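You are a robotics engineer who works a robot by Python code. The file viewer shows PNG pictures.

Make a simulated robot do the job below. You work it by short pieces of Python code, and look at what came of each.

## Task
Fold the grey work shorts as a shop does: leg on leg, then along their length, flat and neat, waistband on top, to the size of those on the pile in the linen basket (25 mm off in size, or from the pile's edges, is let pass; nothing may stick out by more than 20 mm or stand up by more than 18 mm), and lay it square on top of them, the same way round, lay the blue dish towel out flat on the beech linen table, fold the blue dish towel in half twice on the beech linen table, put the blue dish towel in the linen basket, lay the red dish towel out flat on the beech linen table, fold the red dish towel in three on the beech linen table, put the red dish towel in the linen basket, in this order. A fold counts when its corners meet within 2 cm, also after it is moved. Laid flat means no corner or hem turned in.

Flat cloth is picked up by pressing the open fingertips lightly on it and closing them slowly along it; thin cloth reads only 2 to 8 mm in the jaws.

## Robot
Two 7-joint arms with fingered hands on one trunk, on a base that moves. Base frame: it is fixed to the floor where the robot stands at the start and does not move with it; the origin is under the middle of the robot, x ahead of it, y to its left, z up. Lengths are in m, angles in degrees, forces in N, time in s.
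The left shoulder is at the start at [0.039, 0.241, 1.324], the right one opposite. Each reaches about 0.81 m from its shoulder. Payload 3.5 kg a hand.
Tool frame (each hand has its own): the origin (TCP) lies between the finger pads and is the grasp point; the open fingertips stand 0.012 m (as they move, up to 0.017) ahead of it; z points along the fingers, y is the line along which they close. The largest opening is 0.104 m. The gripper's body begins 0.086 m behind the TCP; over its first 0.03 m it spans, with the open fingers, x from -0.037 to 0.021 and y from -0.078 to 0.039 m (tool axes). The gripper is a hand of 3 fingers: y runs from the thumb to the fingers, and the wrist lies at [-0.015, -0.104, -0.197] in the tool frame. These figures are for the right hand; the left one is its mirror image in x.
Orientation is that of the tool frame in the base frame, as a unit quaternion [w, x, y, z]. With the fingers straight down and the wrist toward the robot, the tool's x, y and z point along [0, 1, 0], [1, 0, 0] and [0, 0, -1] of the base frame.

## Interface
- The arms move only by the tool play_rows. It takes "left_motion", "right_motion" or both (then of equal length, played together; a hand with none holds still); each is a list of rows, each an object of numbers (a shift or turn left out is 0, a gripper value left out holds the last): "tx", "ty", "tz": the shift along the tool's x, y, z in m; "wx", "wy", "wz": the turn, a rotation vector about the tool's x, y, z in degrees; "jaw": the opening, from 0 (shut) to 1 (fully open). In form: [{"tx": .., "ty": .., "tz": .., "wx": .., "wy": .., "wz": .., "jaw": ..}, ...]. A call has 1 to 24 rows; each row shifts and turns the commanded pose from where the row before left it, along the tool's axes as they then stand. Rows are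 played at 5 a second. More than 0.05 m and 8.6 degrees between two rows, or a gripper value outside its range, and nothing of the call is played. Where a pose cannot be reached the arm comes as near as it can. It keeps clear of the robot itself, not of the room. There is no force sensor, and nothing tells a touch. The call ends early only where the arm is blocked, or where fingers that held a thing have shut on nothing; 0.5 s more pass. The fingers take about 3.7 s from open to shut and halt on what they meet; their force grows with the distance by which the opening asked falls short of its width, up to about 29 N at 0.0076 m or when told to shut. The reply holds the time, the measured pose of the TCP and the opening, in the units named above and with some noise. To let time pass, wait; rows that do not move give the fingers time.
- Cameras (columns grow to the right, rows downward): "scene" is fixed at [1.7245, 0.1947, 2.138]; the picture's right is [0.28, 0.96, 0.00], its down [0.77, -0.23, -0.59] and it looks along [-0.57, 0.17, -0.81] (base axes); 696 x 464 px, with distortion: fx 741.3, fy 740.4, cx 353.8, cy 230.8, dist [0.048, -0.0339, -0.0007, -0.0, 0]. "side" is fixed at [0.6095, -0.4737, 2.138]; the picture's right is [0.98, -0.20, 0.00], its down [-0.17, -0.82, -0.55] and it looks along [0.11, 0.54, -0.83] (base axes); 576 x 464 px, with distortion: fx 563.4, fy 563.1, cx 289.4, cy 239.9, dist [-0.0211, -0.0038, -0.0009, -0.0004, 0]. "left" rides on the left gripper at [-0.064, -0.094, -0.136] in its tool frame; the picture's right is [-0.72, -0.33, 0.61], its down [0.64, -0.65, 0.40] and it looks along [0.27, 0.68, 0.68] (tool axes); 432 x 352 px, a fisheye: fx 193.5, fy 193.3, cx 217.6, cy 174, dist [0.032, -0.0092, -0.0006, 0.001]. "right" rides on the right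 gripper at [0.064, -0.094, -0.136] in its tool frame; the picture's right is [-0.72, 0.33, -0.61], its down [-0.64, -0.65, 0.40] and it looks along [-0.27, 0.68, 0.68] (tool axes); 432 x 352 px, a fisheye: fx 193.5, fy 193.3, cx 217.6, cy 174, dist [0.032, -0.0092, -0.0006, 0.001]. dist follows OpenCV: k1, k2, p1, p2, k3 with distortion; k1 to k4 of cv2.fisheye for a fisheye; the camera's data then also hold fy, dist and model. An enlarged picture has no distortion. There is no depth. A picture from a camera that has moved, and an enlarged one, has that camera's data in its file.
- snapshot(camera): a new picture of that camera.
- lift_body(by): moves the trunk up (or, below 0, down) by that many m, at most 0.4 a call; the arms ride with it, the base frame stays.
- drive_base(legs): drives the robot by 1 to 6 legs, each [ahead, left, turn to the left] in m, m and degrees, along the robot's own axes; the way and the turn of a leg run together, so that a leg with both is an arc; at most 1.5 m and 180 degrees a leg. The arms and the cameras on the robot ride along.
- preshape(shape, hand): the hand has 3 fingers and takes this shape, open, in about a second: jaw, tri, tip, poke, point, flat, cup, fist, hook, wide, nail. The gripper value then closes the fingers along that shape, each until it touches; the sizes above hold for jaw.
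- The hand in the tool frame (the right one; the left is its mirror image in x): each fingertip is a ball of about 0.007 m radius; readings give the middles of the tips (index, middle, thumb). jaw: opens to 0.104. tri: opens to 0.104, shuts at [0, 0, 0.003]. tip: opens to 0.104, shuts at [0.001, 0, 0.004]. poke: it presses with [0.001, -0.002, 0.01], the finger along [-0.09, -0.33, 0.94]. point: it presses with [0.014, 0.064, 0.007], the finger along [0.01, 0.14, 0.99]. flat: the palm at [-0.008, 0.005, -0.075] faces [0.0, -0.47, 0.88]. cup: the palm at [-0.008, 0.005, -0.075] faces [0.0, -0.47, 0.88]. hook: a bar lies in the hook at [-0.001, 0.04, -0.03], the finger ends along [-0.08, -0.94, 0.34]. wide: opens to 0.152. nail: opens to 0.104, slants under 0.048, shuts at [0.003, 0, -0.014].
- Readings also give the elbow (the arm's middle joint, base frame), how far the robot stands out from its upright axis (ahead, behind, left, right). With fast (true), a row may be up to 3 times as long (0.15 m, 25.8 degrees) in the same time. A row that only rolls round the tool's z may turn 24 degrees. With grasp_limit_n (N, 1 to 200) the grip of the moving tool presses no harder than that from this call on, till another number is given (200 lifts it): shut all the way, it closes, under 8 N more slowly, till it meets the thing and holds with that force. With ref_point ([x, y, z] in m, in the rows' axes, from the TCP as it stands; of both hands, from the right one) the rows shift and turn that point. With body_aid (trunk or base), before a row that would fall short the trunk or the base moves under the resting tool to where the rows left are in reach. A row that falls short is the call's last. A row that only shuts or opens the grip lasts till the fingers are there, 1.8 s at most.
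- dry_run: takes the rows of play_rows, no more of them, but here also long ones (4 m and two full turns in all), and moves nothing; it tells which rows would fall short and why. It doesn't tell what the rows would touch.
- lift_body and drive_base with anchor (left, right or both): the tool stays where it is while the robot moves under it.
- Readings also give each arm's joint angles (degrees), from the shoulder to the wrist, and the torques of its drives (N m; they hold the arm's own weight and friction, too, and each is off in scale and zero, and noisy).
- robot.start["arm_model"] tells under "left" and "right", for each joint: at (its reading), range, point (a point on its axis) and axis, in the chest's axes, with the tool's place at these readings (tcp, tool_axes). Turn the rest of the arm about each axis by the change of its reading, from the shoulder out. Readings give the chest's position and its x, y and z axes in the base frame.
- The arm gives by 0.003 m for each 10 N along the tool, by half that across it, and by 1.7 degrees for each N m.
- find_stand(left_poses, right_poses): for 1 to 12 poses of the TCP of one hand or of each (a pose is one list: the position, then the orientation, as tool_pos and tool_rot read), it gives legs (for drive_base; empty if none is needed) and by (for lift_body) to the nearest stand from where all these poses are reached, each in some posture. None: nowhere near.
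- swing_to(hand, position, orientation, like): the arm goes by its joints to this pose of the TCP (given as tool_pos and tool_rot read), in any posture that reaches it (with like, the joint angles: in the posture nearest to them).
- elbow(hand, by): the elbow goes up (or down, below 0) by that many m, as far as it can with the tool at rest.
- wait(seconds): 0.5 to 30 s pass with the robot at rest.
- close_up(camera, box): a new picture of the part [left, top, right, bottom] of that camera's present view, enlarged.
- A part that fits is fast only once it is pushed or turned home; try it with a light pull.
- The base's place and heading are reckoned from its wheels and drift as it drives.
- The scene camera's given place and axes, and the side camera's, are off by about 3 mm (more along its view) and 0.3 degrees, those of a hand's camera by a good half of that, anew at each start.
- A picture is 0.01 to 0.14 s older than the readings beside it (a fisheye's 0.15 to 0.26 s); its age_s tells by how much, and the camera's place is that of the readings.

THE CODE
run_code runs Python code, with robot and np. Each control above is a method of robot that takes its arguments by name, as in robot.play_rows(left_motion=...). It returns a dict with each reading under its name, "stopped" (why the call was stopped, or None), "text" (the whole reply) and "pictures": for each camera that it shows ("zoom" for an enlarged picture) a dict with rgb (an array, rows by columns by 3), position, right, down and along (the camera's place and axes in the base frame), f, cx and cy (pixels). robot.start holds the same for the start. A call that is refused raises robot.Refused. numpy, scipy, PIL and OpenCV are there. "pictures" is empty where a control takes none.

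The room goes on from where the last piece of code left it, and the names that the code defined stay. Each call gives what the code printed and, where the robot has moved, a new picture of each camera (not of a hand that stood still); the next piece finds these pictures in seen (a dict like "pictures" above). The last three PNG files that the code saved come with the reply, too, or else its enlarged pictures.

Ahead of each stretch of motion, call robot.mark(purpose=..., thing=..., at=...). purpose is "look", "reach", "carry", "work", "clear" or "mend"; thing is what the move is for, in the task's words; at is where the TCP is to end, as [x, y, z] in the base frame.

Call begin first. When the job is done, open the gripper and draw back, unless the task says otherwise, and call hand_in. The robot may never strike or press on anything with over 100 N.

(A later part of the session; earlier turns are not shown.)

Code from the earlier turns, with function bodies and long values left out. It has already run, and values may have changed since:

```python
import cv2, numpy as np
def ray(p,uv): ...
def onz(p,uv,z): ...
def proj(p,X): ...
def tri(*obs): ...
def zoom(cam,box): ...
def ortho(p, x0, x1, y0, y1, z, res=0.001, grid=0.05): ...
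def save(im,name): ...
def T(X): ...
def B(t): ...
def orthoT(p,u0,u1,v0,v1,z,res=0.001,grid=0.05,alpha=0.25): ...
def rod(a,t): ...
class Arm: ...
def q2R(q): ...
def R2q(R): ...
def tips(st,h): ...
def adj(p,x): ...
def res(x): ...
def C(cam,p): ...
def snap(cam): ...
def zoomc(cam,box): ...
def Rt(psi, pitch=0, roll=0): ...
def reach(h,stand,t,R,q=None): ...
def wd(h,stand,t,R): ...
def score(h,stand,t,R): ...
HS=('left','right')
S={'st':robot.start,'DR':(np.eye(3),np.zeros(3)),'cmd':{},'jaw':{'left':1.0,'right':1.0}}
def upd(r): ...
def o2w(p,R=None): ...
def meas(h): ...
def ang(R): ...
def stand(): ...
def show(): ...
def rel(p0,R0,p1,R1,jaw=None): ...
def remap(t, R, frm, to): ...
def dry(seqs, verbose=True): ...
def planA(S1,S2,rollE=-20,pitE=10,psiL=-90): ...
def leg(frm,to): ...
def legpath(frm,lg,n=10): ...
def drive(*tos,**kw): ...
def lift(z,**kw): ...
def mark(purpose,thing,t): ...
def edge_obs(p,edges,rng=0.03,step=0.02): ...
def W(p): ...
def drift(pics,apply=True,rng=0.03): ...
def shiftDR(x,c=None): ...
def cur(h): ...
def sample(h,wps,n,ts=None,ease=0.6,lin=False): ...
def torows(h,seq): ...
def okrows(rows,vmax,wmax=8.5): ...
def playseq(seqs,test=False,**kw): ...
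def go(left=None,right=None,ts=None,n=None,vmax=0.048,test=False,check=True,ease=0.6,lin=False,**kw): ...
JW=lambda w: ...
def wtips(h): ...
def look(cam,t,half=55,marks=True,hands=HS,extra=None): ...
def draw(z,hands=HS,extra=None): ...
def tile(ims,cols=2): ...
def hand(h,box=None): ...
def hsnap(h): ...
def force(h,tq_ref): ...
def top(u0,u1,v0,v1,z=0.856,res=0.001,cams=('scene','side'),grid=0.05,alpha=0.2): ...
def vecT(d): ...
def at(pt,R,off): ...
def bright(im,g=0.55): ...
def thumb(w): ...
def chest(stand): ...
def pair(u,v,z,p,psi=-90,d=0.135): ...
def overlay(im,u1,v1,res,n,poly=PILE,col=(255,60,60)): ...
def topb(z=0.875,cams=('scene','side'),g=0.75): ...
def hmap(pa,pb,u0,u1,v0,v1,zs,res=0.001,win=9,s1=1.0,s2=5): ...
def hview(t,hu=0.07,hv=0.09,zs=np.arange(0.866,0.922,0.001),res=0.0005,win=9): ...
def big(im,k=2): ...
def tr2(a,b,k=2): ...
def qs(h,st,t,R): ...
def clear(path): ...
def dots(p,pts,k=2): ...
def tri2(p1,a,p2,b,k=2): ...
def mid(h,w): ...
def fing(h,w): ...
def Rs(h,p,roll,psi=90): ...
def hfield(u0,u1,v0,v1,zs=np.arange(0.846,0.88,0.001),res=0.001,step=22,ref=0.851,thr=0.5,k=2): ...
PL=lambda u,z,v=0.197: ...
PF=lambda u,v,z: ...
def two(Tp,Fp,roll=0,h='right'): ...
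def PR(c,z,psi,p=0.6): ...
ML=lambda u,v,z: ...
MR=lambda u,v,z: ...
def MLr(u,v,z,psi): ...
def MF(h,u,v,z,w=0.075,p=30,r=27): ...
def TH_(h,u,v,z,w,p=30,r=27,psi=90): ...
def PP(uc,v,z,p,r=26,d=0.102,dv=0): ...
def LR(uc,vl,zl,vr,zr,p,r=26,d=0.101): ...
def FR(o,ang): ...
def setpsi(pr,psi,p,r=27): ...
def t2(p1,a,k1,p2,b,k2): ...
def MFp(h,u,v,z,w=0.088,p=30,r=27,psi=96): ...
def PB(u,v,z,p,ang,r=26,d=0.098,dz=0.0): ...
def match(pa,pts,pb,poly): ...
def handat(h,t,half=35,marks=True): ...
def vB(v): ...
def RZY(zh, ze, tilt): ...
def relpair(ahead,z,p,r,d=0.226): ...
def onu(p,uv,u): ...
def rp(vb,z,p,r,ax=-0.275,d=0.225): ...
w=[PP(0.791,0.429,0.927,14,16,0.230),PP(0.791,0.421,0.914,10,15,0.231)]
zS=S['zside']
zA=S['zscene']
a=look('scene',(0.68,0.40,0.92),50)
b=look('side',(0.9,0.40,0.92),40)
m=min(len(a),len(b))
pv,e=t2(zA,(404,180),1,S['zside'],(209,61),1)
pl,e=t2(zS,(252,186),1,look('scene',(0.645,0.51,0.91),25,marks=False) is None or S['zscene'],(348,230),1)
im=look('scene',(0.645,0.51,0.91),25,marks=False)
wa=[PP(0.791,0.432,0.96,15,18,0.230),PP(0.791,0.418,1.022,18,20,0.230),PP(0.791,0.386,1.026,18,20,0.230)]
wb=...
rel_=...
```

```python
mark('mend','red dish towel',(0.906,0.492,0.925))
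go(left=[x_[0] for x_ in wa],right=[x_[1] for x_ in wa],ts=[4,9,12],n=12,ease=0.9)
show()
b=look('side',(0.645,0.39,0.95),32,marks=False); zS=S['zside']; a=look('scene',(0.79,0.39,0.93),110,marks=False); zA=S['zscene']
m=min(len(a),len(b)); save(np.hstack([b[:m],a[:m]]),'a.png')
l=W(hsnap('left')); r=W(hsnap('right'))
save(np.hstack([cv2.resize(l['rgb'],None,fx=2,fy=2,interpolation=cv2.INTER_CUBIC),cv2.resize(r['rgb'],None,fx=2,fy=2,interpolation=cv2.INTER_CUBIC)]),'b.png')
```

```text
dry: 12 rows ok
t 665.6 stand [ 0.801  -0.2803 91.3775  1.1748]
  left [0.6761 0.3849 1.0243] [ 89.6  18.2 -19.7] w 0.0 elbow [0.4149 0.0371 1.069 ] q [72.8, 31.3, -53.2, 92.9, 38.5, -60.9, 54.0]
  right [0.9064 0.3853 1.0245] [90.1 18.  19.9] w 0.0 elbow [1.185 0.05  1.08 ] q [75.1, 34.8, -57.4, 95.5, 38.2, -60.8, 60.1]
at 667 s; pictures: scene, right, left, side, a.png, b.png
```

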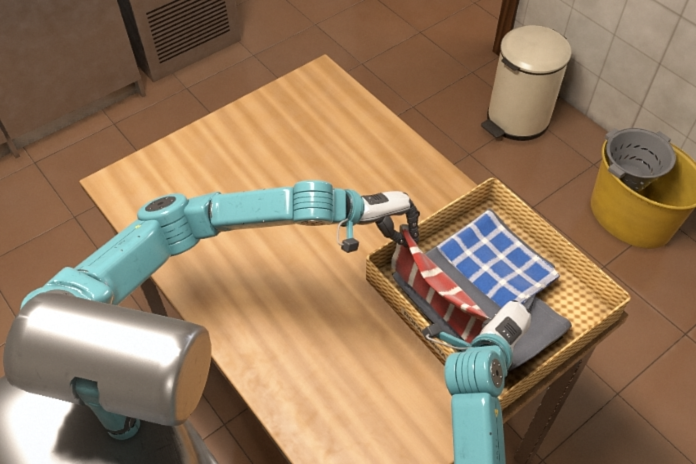

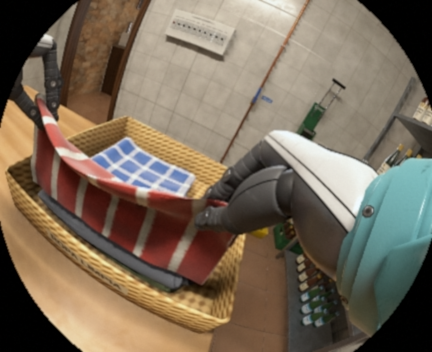

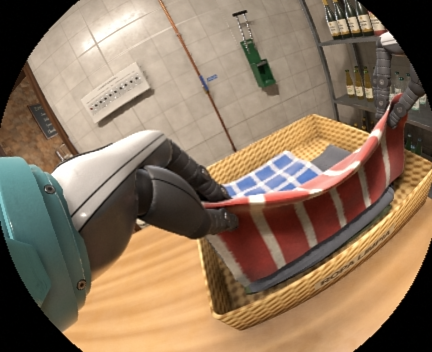

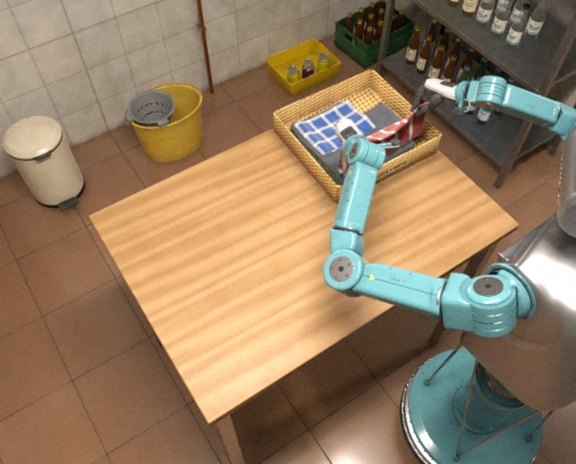

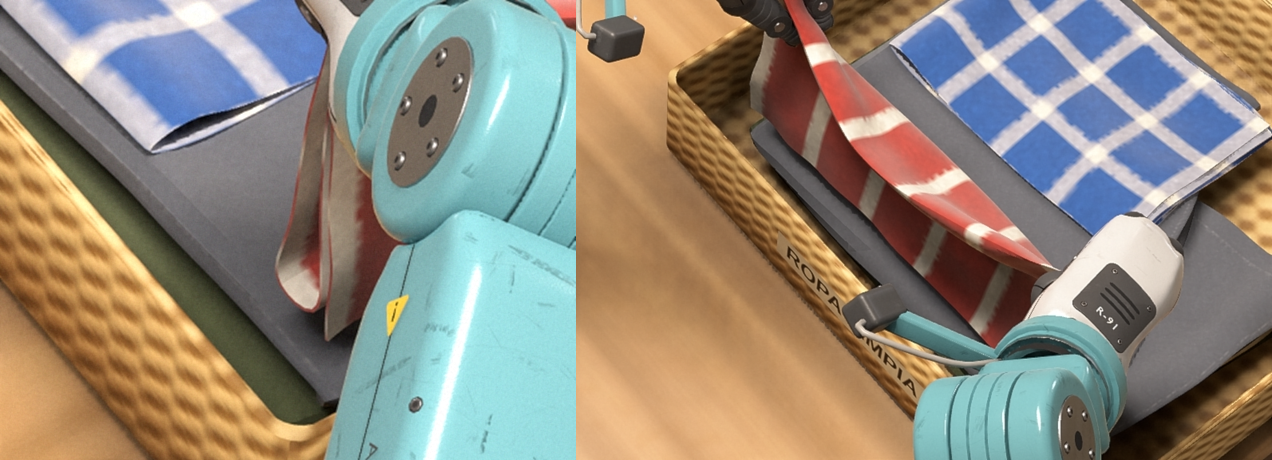

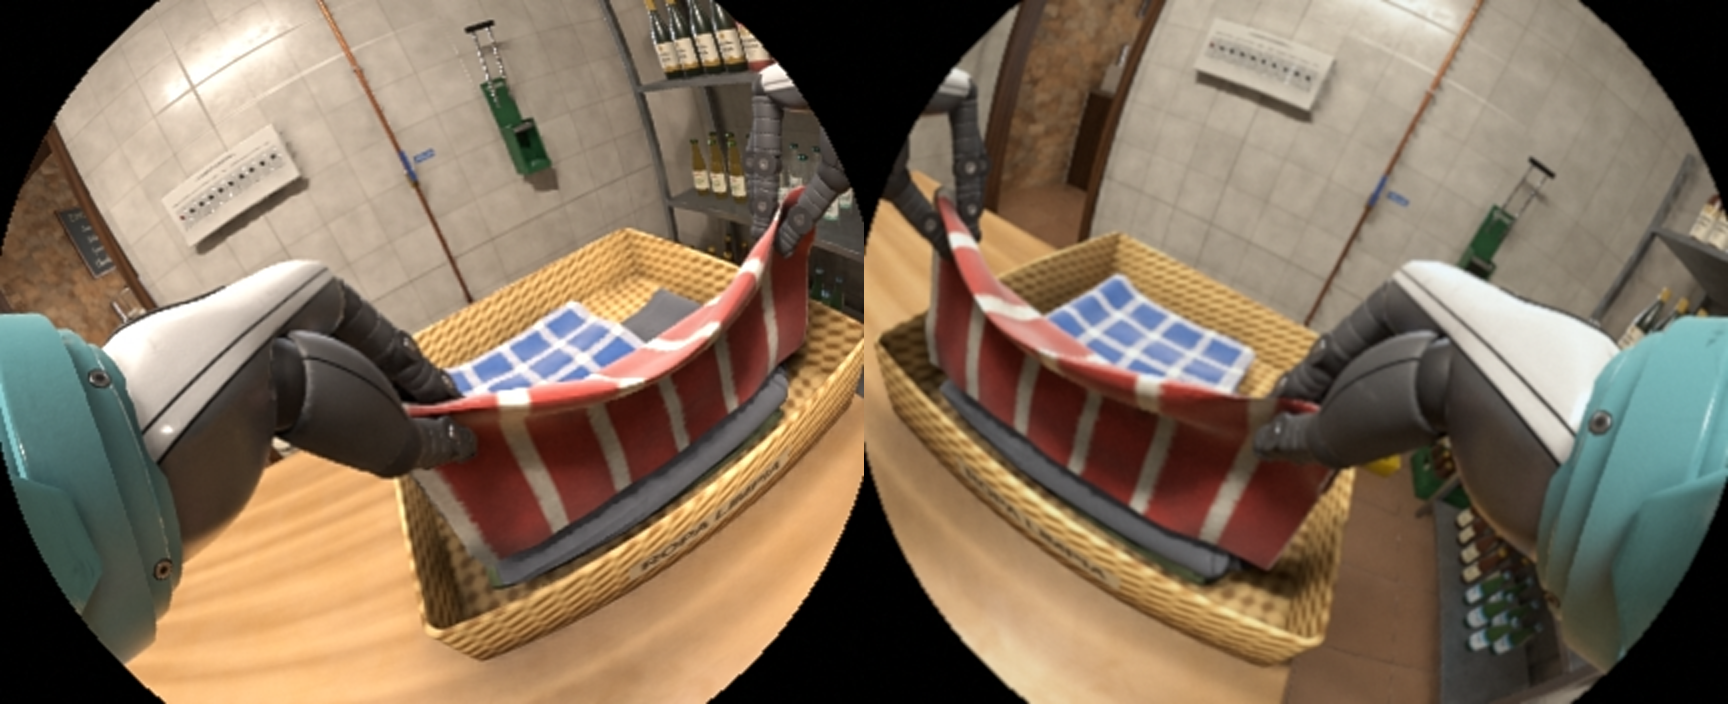

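```python
wb=[PP(0.791,0.381,1.016,17,20,0.230),PP(0.791,0.392,1.001,16,20,0.230),PP(0.791,0.420,0.986,14,19,0.230),PP(0.791,0.455,0.959,13,17,0.230),PP(0.791,0.480,0.937,12,16,0.231)]
go(left=[x_[0] for x_ in wb],right=[x_[1] for x_ in wb],ts=[2,4,7,11,14],n=14,ease=0.6)
show()
a=handat('right',(0.925,0.40,0.90),45,marks=False); zR=S['zright']; b=handat('left',(0.66,0.40,0.90),45,marks=False); zL=S['zleft']
save(np.hstack([cv2.resize(b,None,fx=2,fy=2,interpolation=cv2.INTER_CUBIC),cv2.resize(a,None,fx=2,fy=2,interpolation=cv2.INTER_CUBIC)]),'a.png')
save(top(0.6,1.0,0.31,0.68,z=0.898,res=0.0006),'b.png')
```

```text
dry: 14 rows ok
t 670.0 stand [ 0.8011 -0.2803 91.3775  1.1749]
  left [0.6752 0.4792 0.9359] [ 90.1  12.4 -15.9] w 0.0 elbow [0.5094 0.0759 1.082 ] q [78.4, 12.4, -55.9, 47.0, 45.2, -45.3, 32.9]
  right [0.9064 0.479  0.9358] [90.1 11.9 16.1] w 0.0 elbow [1.0928 0.0849 1.083 ] q [78.7, 16.4, -60.2, 51.7, 45.6, -46.0, 39.0]
at 670 s; pictures: scene, right, left, side, a.png, b.png
```

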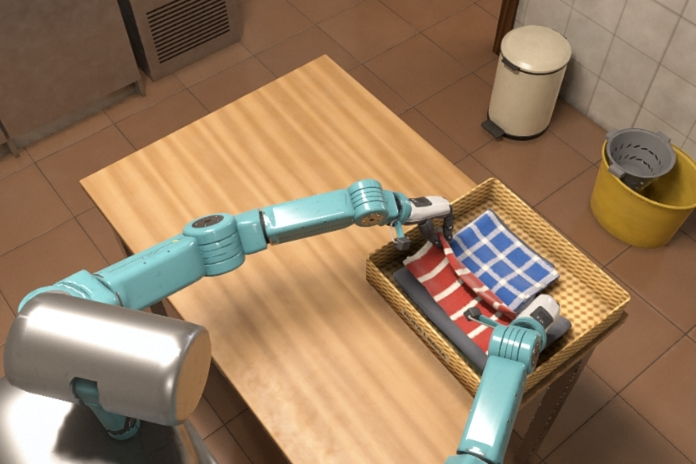

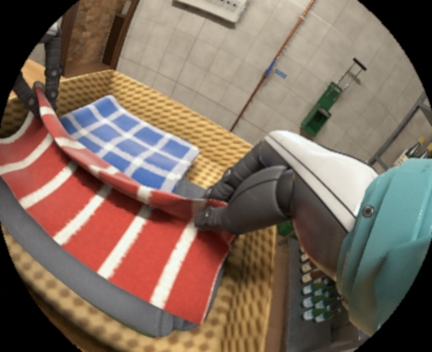

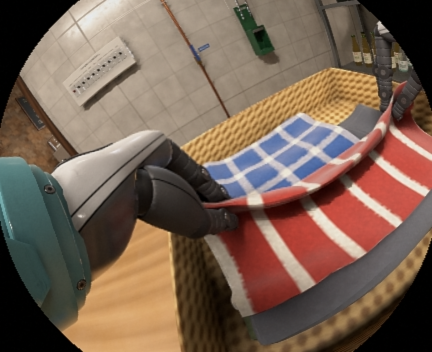

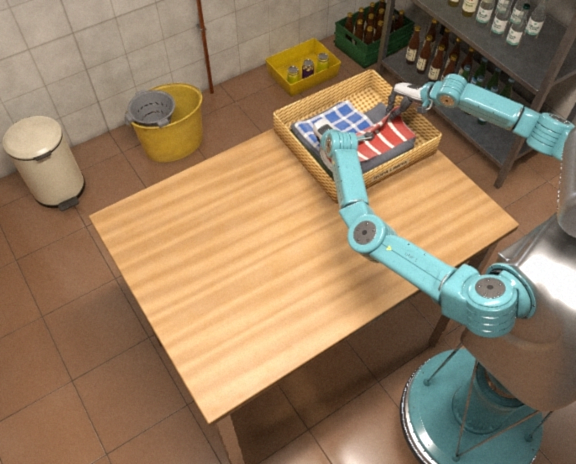

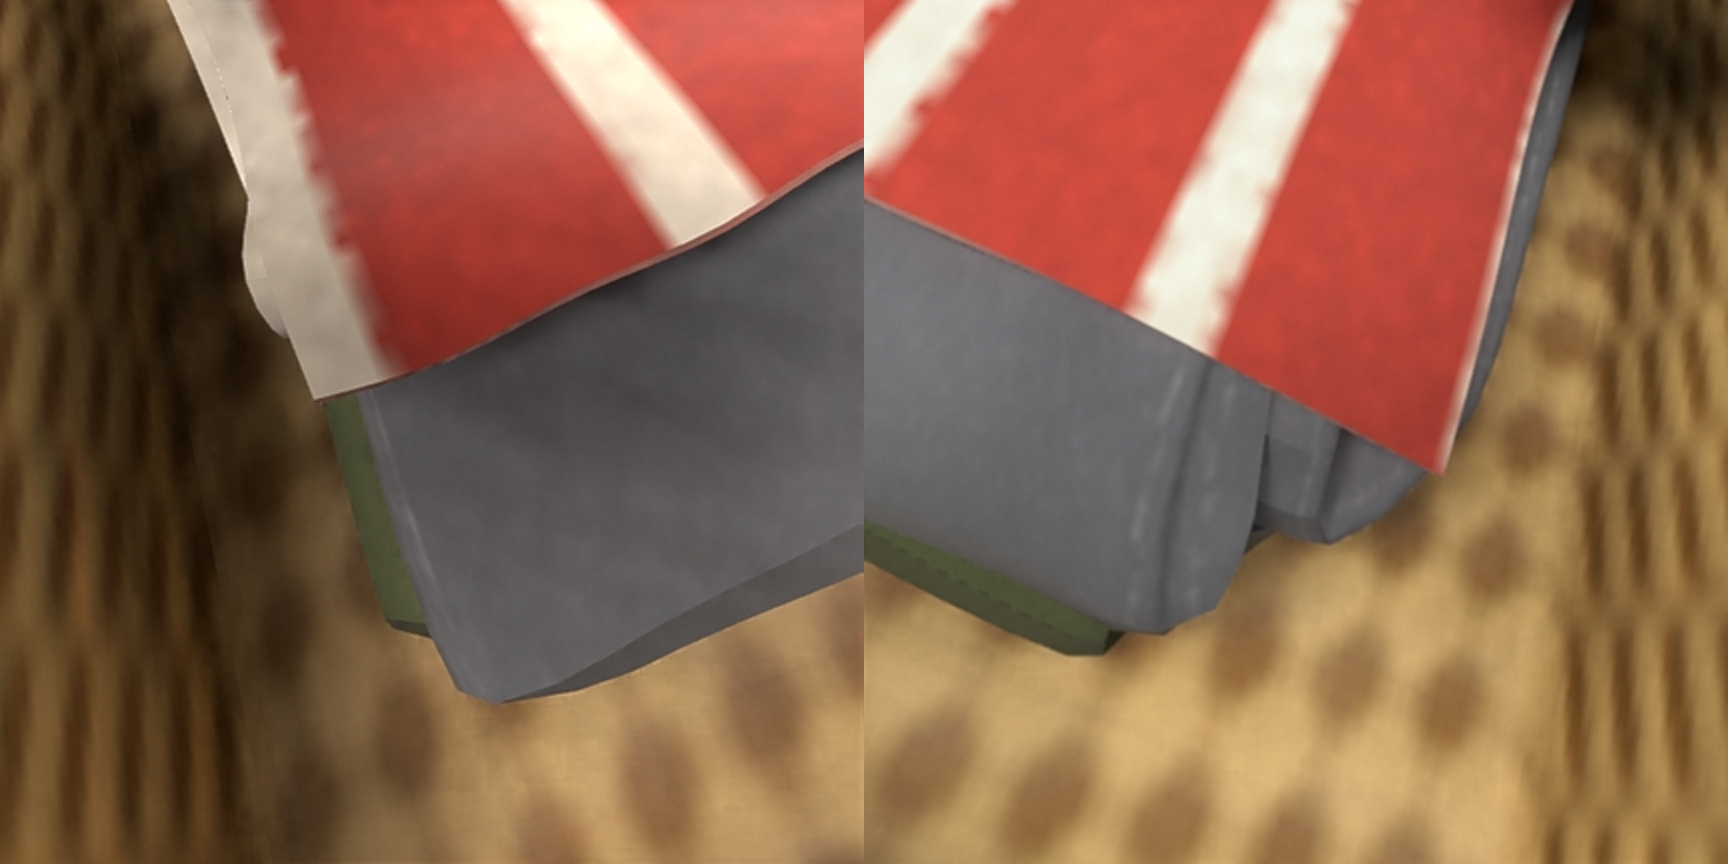

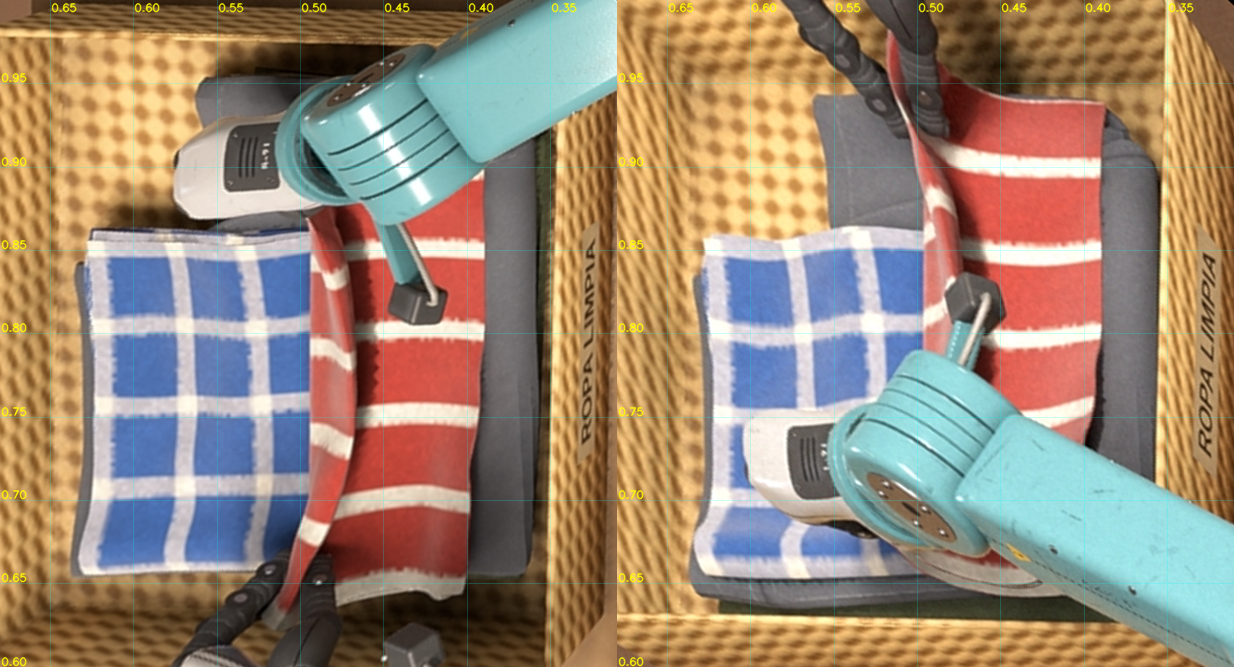

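```python
for p_ in (2,6,10):
    w=[PP(0.791,0.497,0.925,p_,15,0.236)]
    ok=go(left=[x_[0] for x_ in w],right=[x_[1] for x_ in w],n=5,test=True)
    if ok: break
print(p_)
if ok:
    go(left=[x_[0] for x_ in w],right=[x_[1] for x_ in w],n=5,check=False)
    show()
    save(top(0.6,1.0,0.31,0.68,z=0.898,res=0.0006),'b.png')
    l=W(hsnap('left')); r=W(hsnap('right'))
    save(np.hstack([cv2.resize(l['rgb'],None,fx=2,fy=2,interpolation=cv2.INTER_CUBIC),cv2.resize(r['rgb'],None,fx=2,fy=2,interpolation=cv2.INTER_CUBIC)]),'a.png')
```

```text
dry: 5 rows left hand would fall short: row 4, 5 (row 4: the arm is stretched; short by 0.006 m and 2.0 degrees; the last pose is in reach with the trunk moved by -0.05 m; with body_aid the robot looks for a place from which the rows are in reach)
right hand would fall short: row 5 (row 5: the arm is stretched; short by 0.004 m and 1.0 degrees; the last pose is in reach with the trunk moved by -0.15 m; with body_aid the robot looks for a place from which the rows are in reach)
left fingertips at the last pose, as now bent (base frame): [[1.027, 0.582, 0.921], [1.01, 0.579, 0.916], [1.024, 0.567, 0.92]]
right fingertips at the last pose, as now bent (base frame): [[1.241, 0.636, 0.921], [1.257, 0.641, 0.916], [1.251, 0.624, 0.919]]
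dry: 5 rows left hand would fall short: row 5 (row 5: the arm is stretched; short by 0.005 m and 1.0 degrees; the last pose is in reach with the trunk moved by -0.15 m; with body_aid the robot looks for a place from which the rows are in reach)
left fingertips at the last pose, as now bent (base frame): [[1.027, 0.582, 0.921], [1.01, 0.579, 0.917], [1.024, 0.567, 0.919]]
right fingertips at the last pose, as now bent (base frame): [[1.241, 0.636, 0.921], [1.257, 0.642, 0.917], [1.251, 0.624, 0.918]]
dry: 5 rows ok
10
t 672.1 stand [ 0.801  -0.2803 91.3775  1.1749]
  left [0.673  0.4969 0.9235] [ 89.9  10.  -15. ] w 0.0 elbow [0.5597 0.0868 1.111 ] q [84.0, 2.7, -53.4, 23.1, 53.4, -40.2, 17.3]
  right [0.9083 0.4957 0.9236] [90.4 10.1 15.1] w 0.0 elbow [1.0588 0.0935 1.097 ] q [81.7, 9.8, -59.3, 36.0, 51.1, -42.7, 28.7]
at 672 s; pictures: scene, right, left, side, b.png, a.png
```

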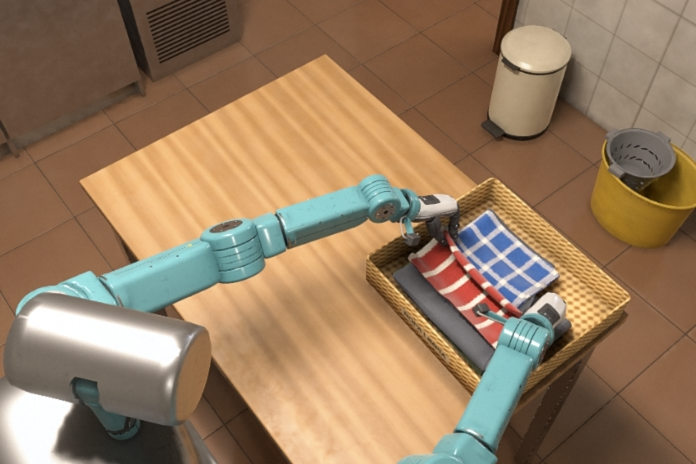

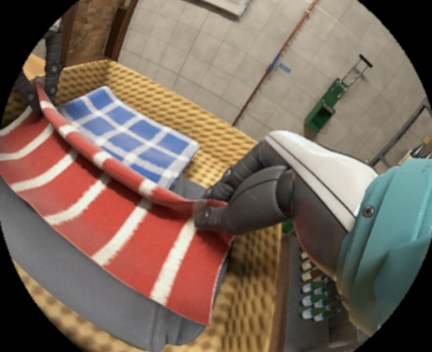

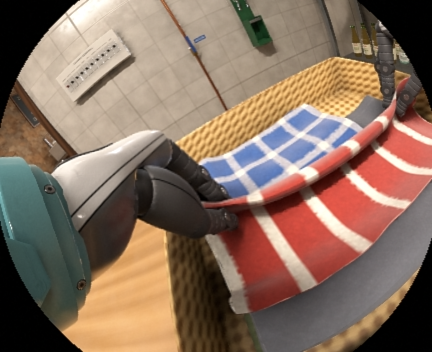

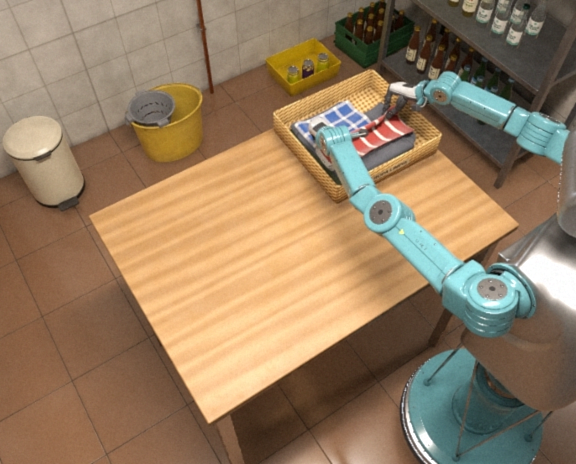

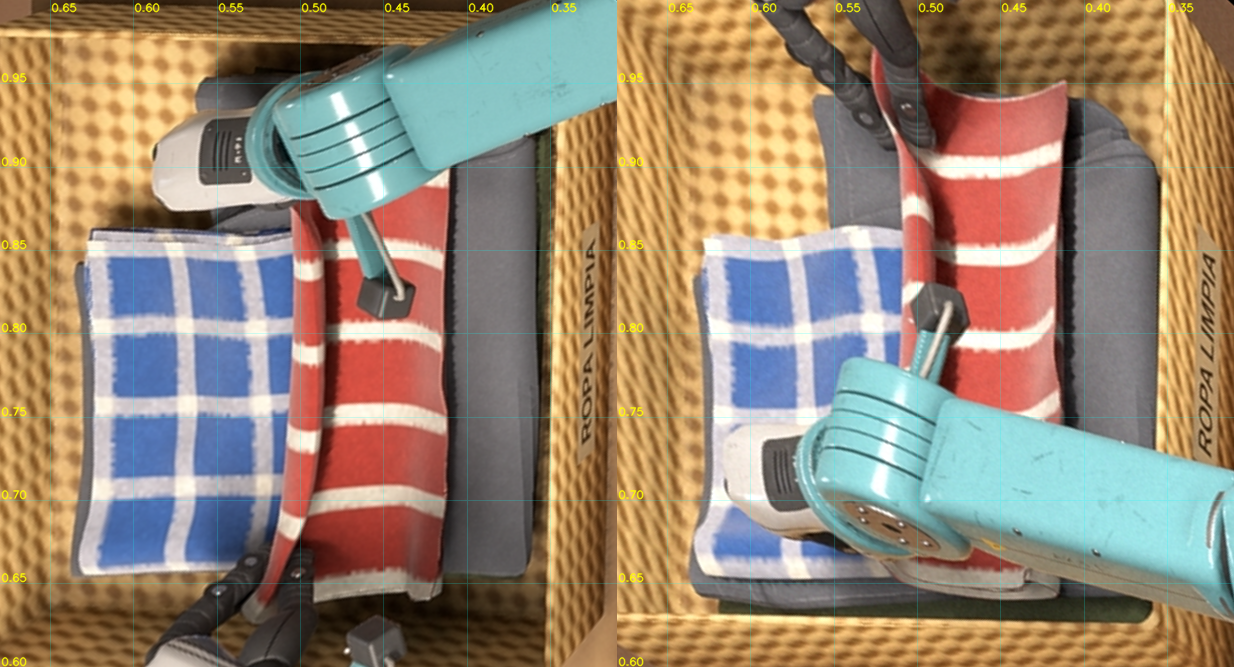

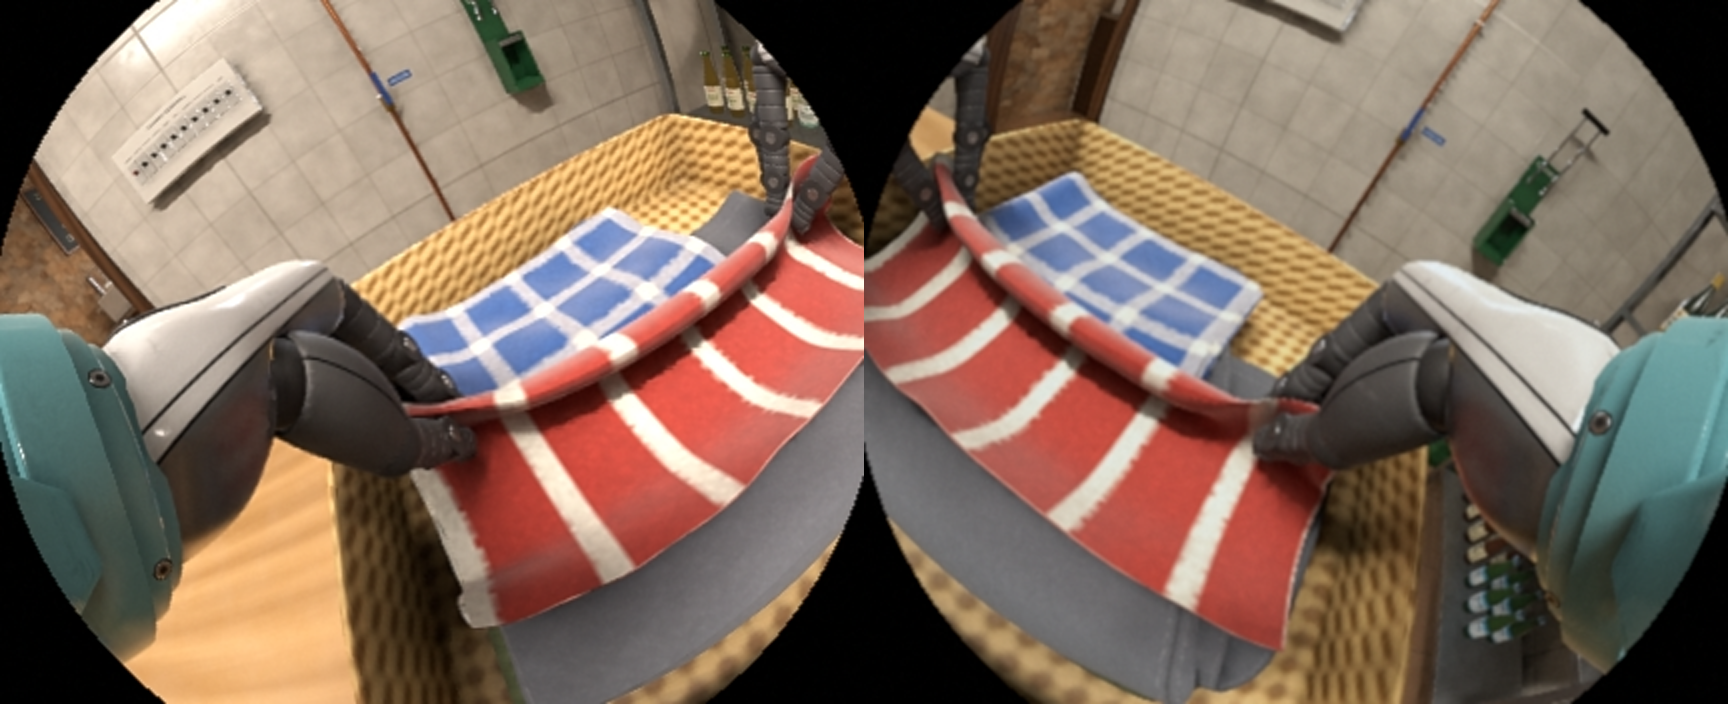

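```python
b=look('side',(0.645,0.425,0.90),14,marks=False); zS1=S['zside']; c=look('side',(0.94,0.415,0.90),14,marks=False); zS2=S['zside']; a=look('scene',(0.648,0.42,0.90),18,marks=False); zA=S['zscene']
m=min(len(a),len(b),len(c)); save(np.hstack([b[:m],c[:m],a[:m,60:-60]]),'a.png')
a=handat('right',(0.935,0.415,0.905),25,marks=False); zR=S['zright']; b=handat('left',(0.65,0.415,0.90),25,marks=False); zL=S['zleft']
save(np.hstack([b,a]),'b.png')
```

```text
at 672 s; pictures: a.png, b.png
```

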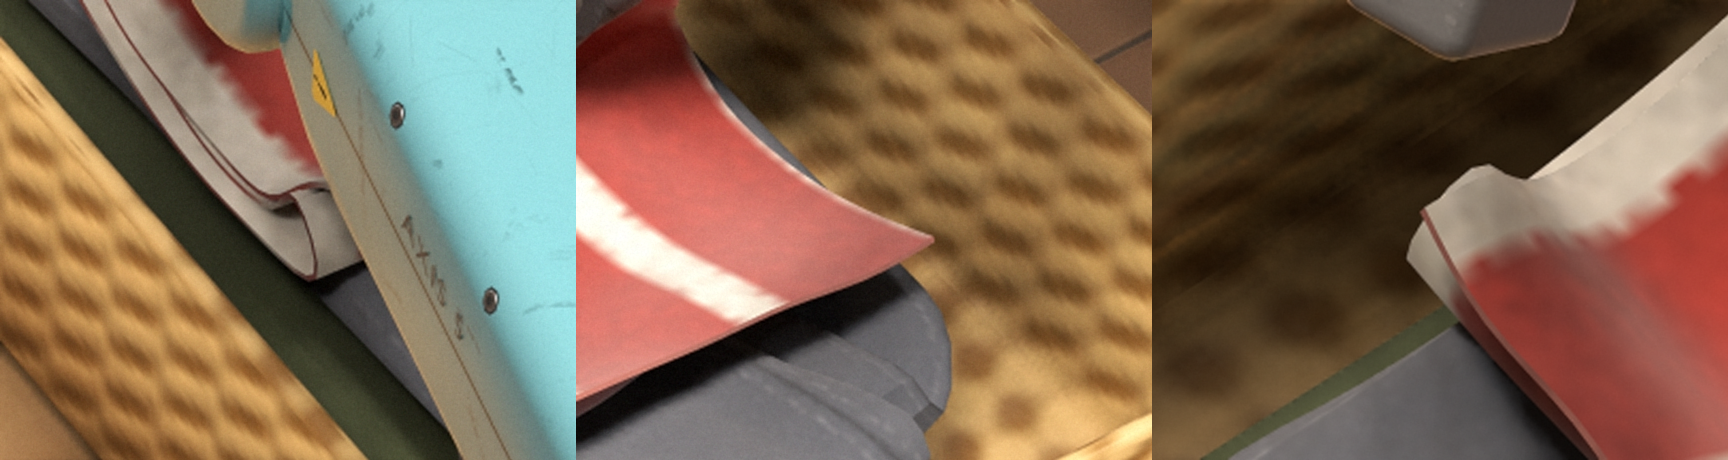

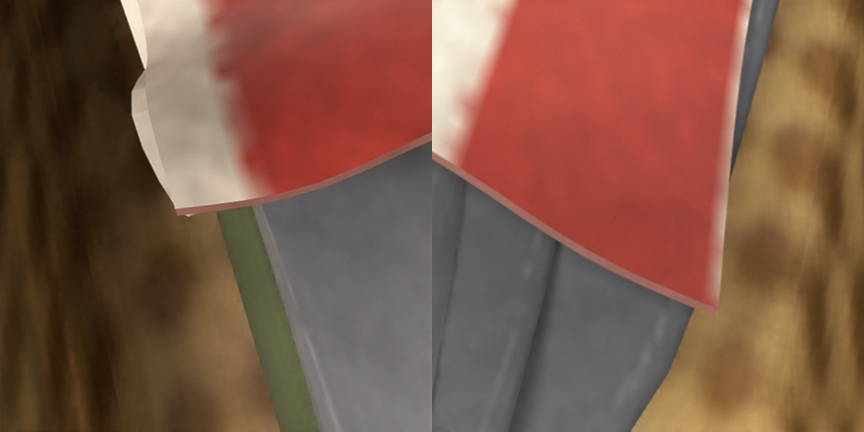

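```python
cl,e=t2(zA,(1423-1152+60,210),1,zL,(177,211),1); print('left corner',cl,e)
vl,e=t2(zA,(1408-1152+60,258),1,zS1,(312,281),1); print('left vertex',vl,e,np.linalg.norm(cl-vl))
print('left hump',t2(zA,(1485-1152+60,166),1,zL,(133,95),1))
cr,e=t2(zS2,(934-576,239),1,zR,(716-432,311),1); print('right corner',cr,e)
print('right stripe',t2(zS2,(788-576,303),1,zR,(460-432,172),1))
```

```text
left corner [0.6554 0.4077 0.9277] [0.0002, 0.0002]
left vertex [0.6447 0.4169 0.8955] [0.0004, 0.0004] 0.035114428405712356
left hump (array([0.6513, 0.422 , 0.9201]), [0.0004, 0.0004])
right corner [0.9473 0.4073 0.9035] [0.0006, 0.0006]
right stripe (array([0.9095, 0.4074, 0.9069]), [0.0002, 0.0002])
at 672 s; pictures: none, as the robot has not moved
```

```python
_=look('scene',(0.68,0.40,0.92),50); zc=S['zscene']
t0=np.array([0.6753,0.421,0.9128]); R0=Rs('left',10.1,14.6); ax=np.array([vecT(R0[:,k]) for k in range(3)])
sil=[]
for q in [(365,252),(345,243),(318,225),(285,190),(255,165),(232,120),(230,85)]:
    o=T(zc['position']); d=T(onz(zc,q,0.85))-o; s_=((t0-o)@ax[0])/(d@ax[0]); P=o+d*s_
    sil.append(ax@(P-t0)); print(q,np.round(ax@(P-t0),3),np.round(P,3))
sil=np.array(sil)
a=look('scene',(0.68,0.34,0.93),40,marks=False); zA=S['zscene']; b=look('scene',(0.91,0.335,0.93),40,marks=False); zA2=S['zscene']
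def marks_(im,z,pts):
    im=np.ascontiguousarray(im)
    for q in proj(z,B(np.array(pts))): cv2.circle(im,(int(q[0]),int(q[1])),3,(0,255,0),-1)
    return im
pts=[(u,v,0.93) for u in (0.66,0.68,0.70,0.89,0.91,0.93) for v in (0.33,0.34,0.35)]
save(np.hstack([marks_(a,zA,pts),marks_(b,zA2,pts)]),'a.png')
```

```text
(365, 252) [-0.    -0.015  0.009] [0.678 0.408 0.902]
(345, 243) [-0.   -0.02 -0.  ] [0.675 0.402 0.91 ]
(318, 225) [ 0.    -0.025 -0.014] [0.672 0.394 0.922]
(285, 190) [ 0.    -0.031 -0.036] [0.666 0.385 0.942]
(255, 165) [-0.    -0.036 -0.053] [0.662 0.376 0.957]
(232, 120) [-0.    -0.038 -0.074] [0.657 0.371 0.977]
(230, 85) [-0.    -0.034 -0.087] [0.653 0.372 0.989]
at 672 s; pictures: a.png
```

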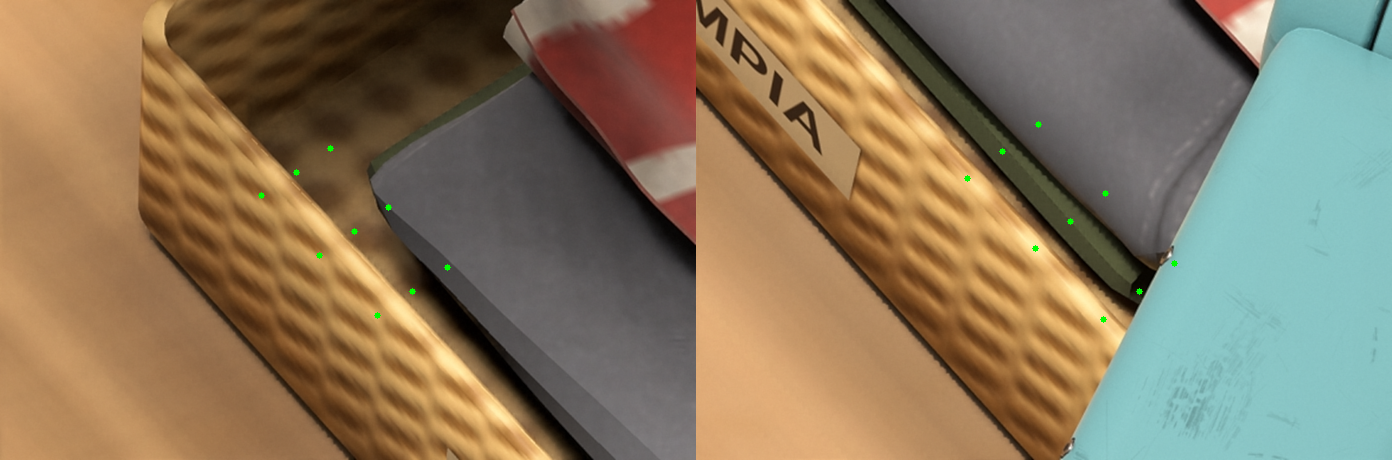

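```python
mark('mend','red dish towel',(0.906,0.400,0.914))
wa=[PP(0.790,0.480,0.965,18,17,0.234),PP(0.789,0.474,1.015,28,20,0.232),PP(0.789,0.484,1.03,35,21,0.232)]
go(left=[x_[0] for x_ in wa],right=[x_[1] for x_ in wa],ts=[4,8,11],n=11,ease=0.9)
show()
b=look('side',(0.645,0.485,0.95),28,marks=False); zS=S['zside']; a=look('scene',(0.79,0.48,0.94),110,marks=False); zA=S['zscene']
m=min(len(a),len(b)); save(np.hstack([b[:m],a[:m]]),'a.png')
l=W(hsnap('left')); r=W(hsnap('right'))
save(np.hstack([cv2.resize(l['rgb'],None,fx=2,fy=2,interpolation=cv2.INTER_CUBIC),cv2.resize(r['rgb'],None,fx=2,fy=2,interpolation=cv2.INTER_CUBIC)]),'b.png')
```

```text
dry: 11 rows ok
t 674.8 stand [ 0.801  -0.2803 91.3775  1.1748]
  left [0.672  0.4838 1.0295] [ 89.9  35.  -20.8] w 0.0 elbow [0.4564 0.0543 1.063 ] q [73.1, 22.7, -52.7, 69.5, 28.5, -33.7, 46.8]
  right [0.905  0.4833 1.0291] [90.1 34.6 21.2] w 0.0 elbow [1.1414 0.0652 1.067 ] q [73.8, 25.6, -56.0, 73.0, 24.9, -35.5, 54.7]
at 675 s; pictures: scene, right, left, side, a.png, b.png
```

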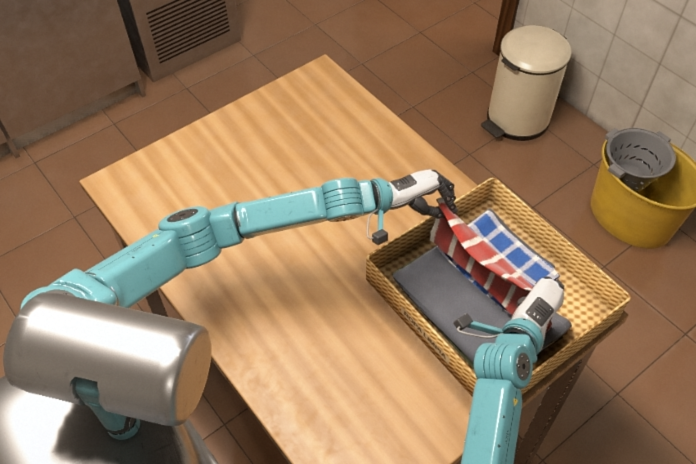

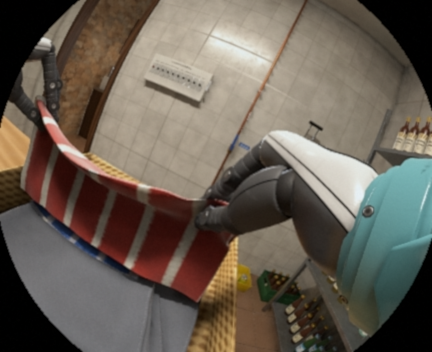

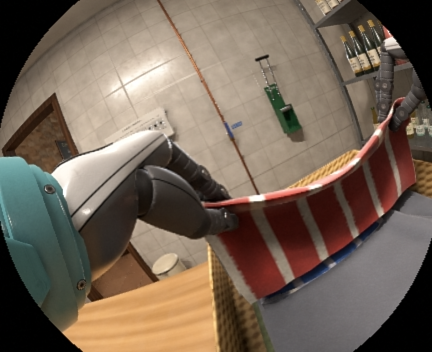

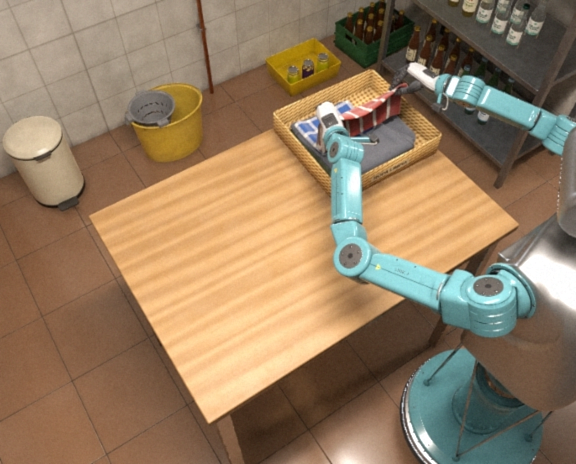

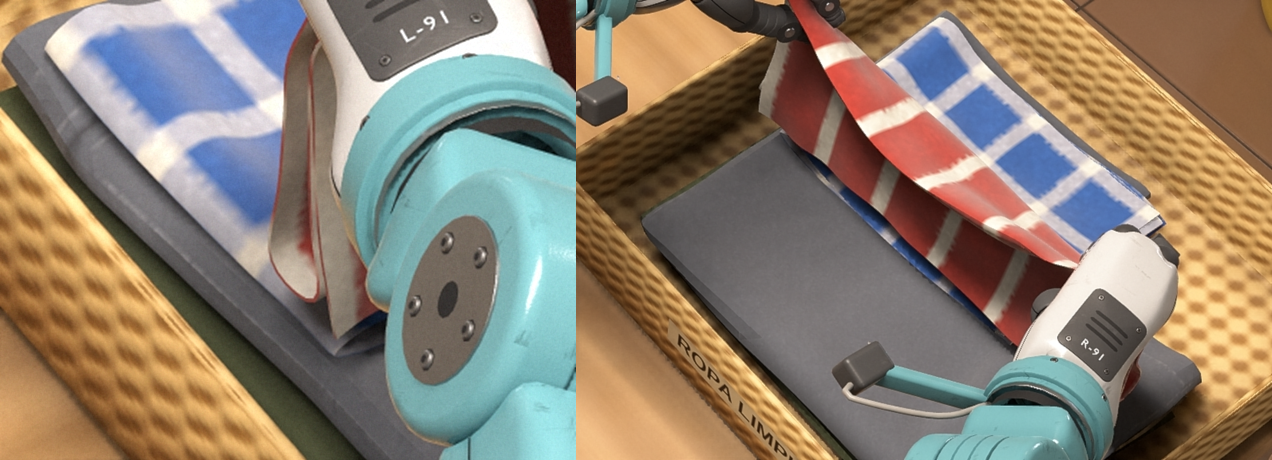

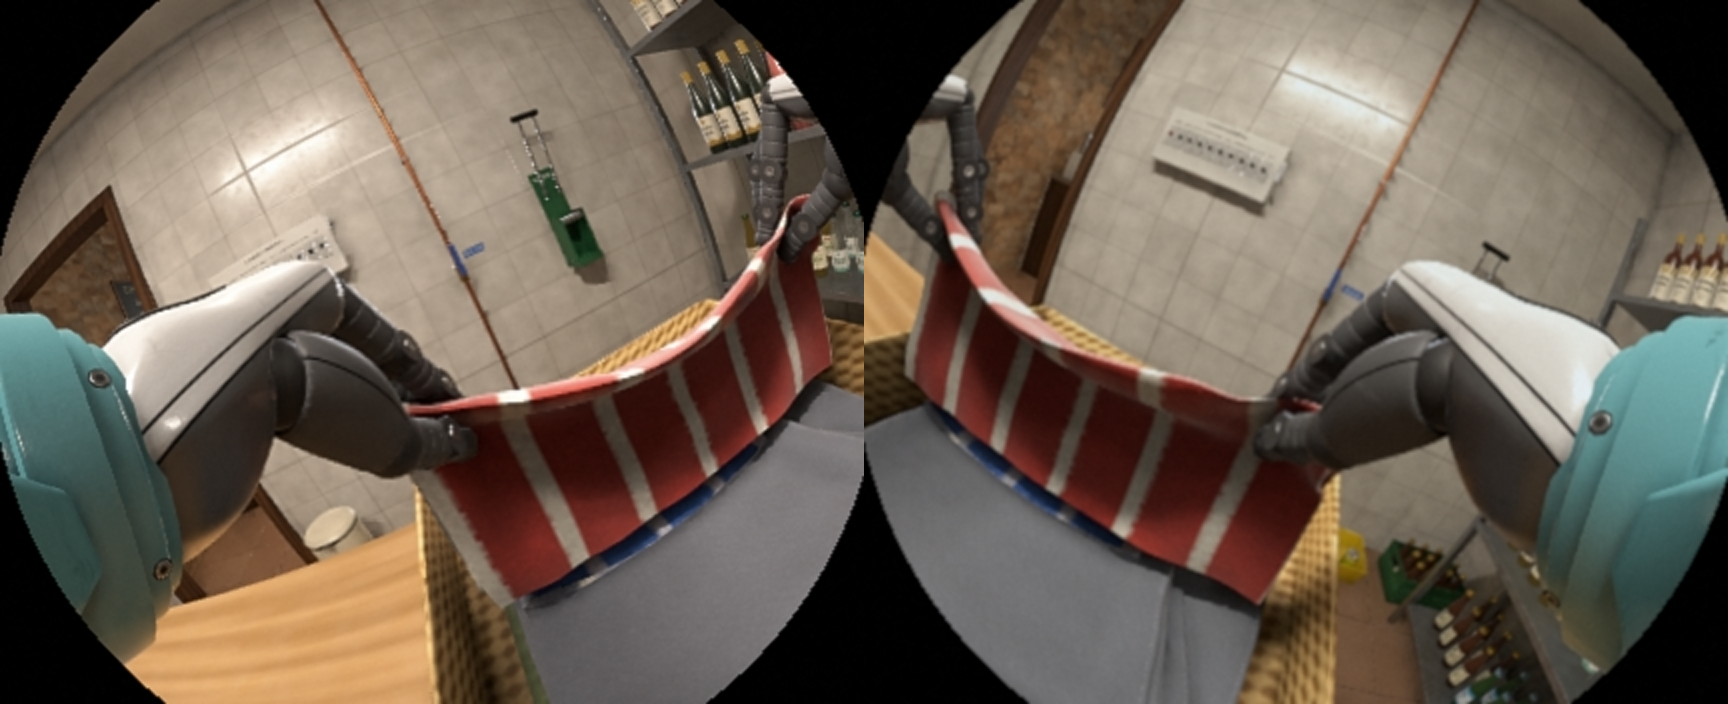

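```python
w=[PP(0.789,0.480,1.006,34,21,0.232),PP(0.789,0.457,0.988,30,20,0.232),PP(0.789,0.433,0.961,24,19,0.232),PP(0.789,0.414,0.936,18,17,0.232),PP(0.789,0.402,0.915,12,15,0.233)]
go(left=[x_[0] for x_ in w],right=[x_[1] for x_ in w],ts=[3,6,10,14,18],n=18,ease=0.6)
show()
b=look('side',(0.645,0.47,0.90),18,marks=False); zS1=S['zside']; c=look('side',(0.93,0.48,0.90),18,marks=False); zS2=S['zside']; a=look('scene',(0.94,0.48,0.90),20,marks=False); zA=S['zscene']
m=min(len(a),len(b),len(c)); save(np.hstack([b[:m],c[:m],a[:m,60:-60]]),'a.png')
save(top(0.6,1.0,0.31,0.68,z=0.898,res=0.0006),'b.png')
```

```text
dry: 18 rows ok
t 679.1 stand [ 0.801  -0.2803 91.3775  1.1749]
  left [0.6714 0.4022 0.9141] [ 89.8  12.1 -14.7] w 0.0 elbow [0.4437 0.0369 1.038 ] q [67.3, 25.6, -56.7, 79.3, 34.2, -55.3, 49.9]
  right [0.9057 0.4005 0.9142] [90.2 11.7 15. ] w 0.0 elbow [1.1542 0.0506 1.045 ] q [68.8, 28.3, -60.6, 82.3, 33.7, -56.0, 56.2]
at 679 s; pictures: scene, right, left, side, a.png, b.png
```

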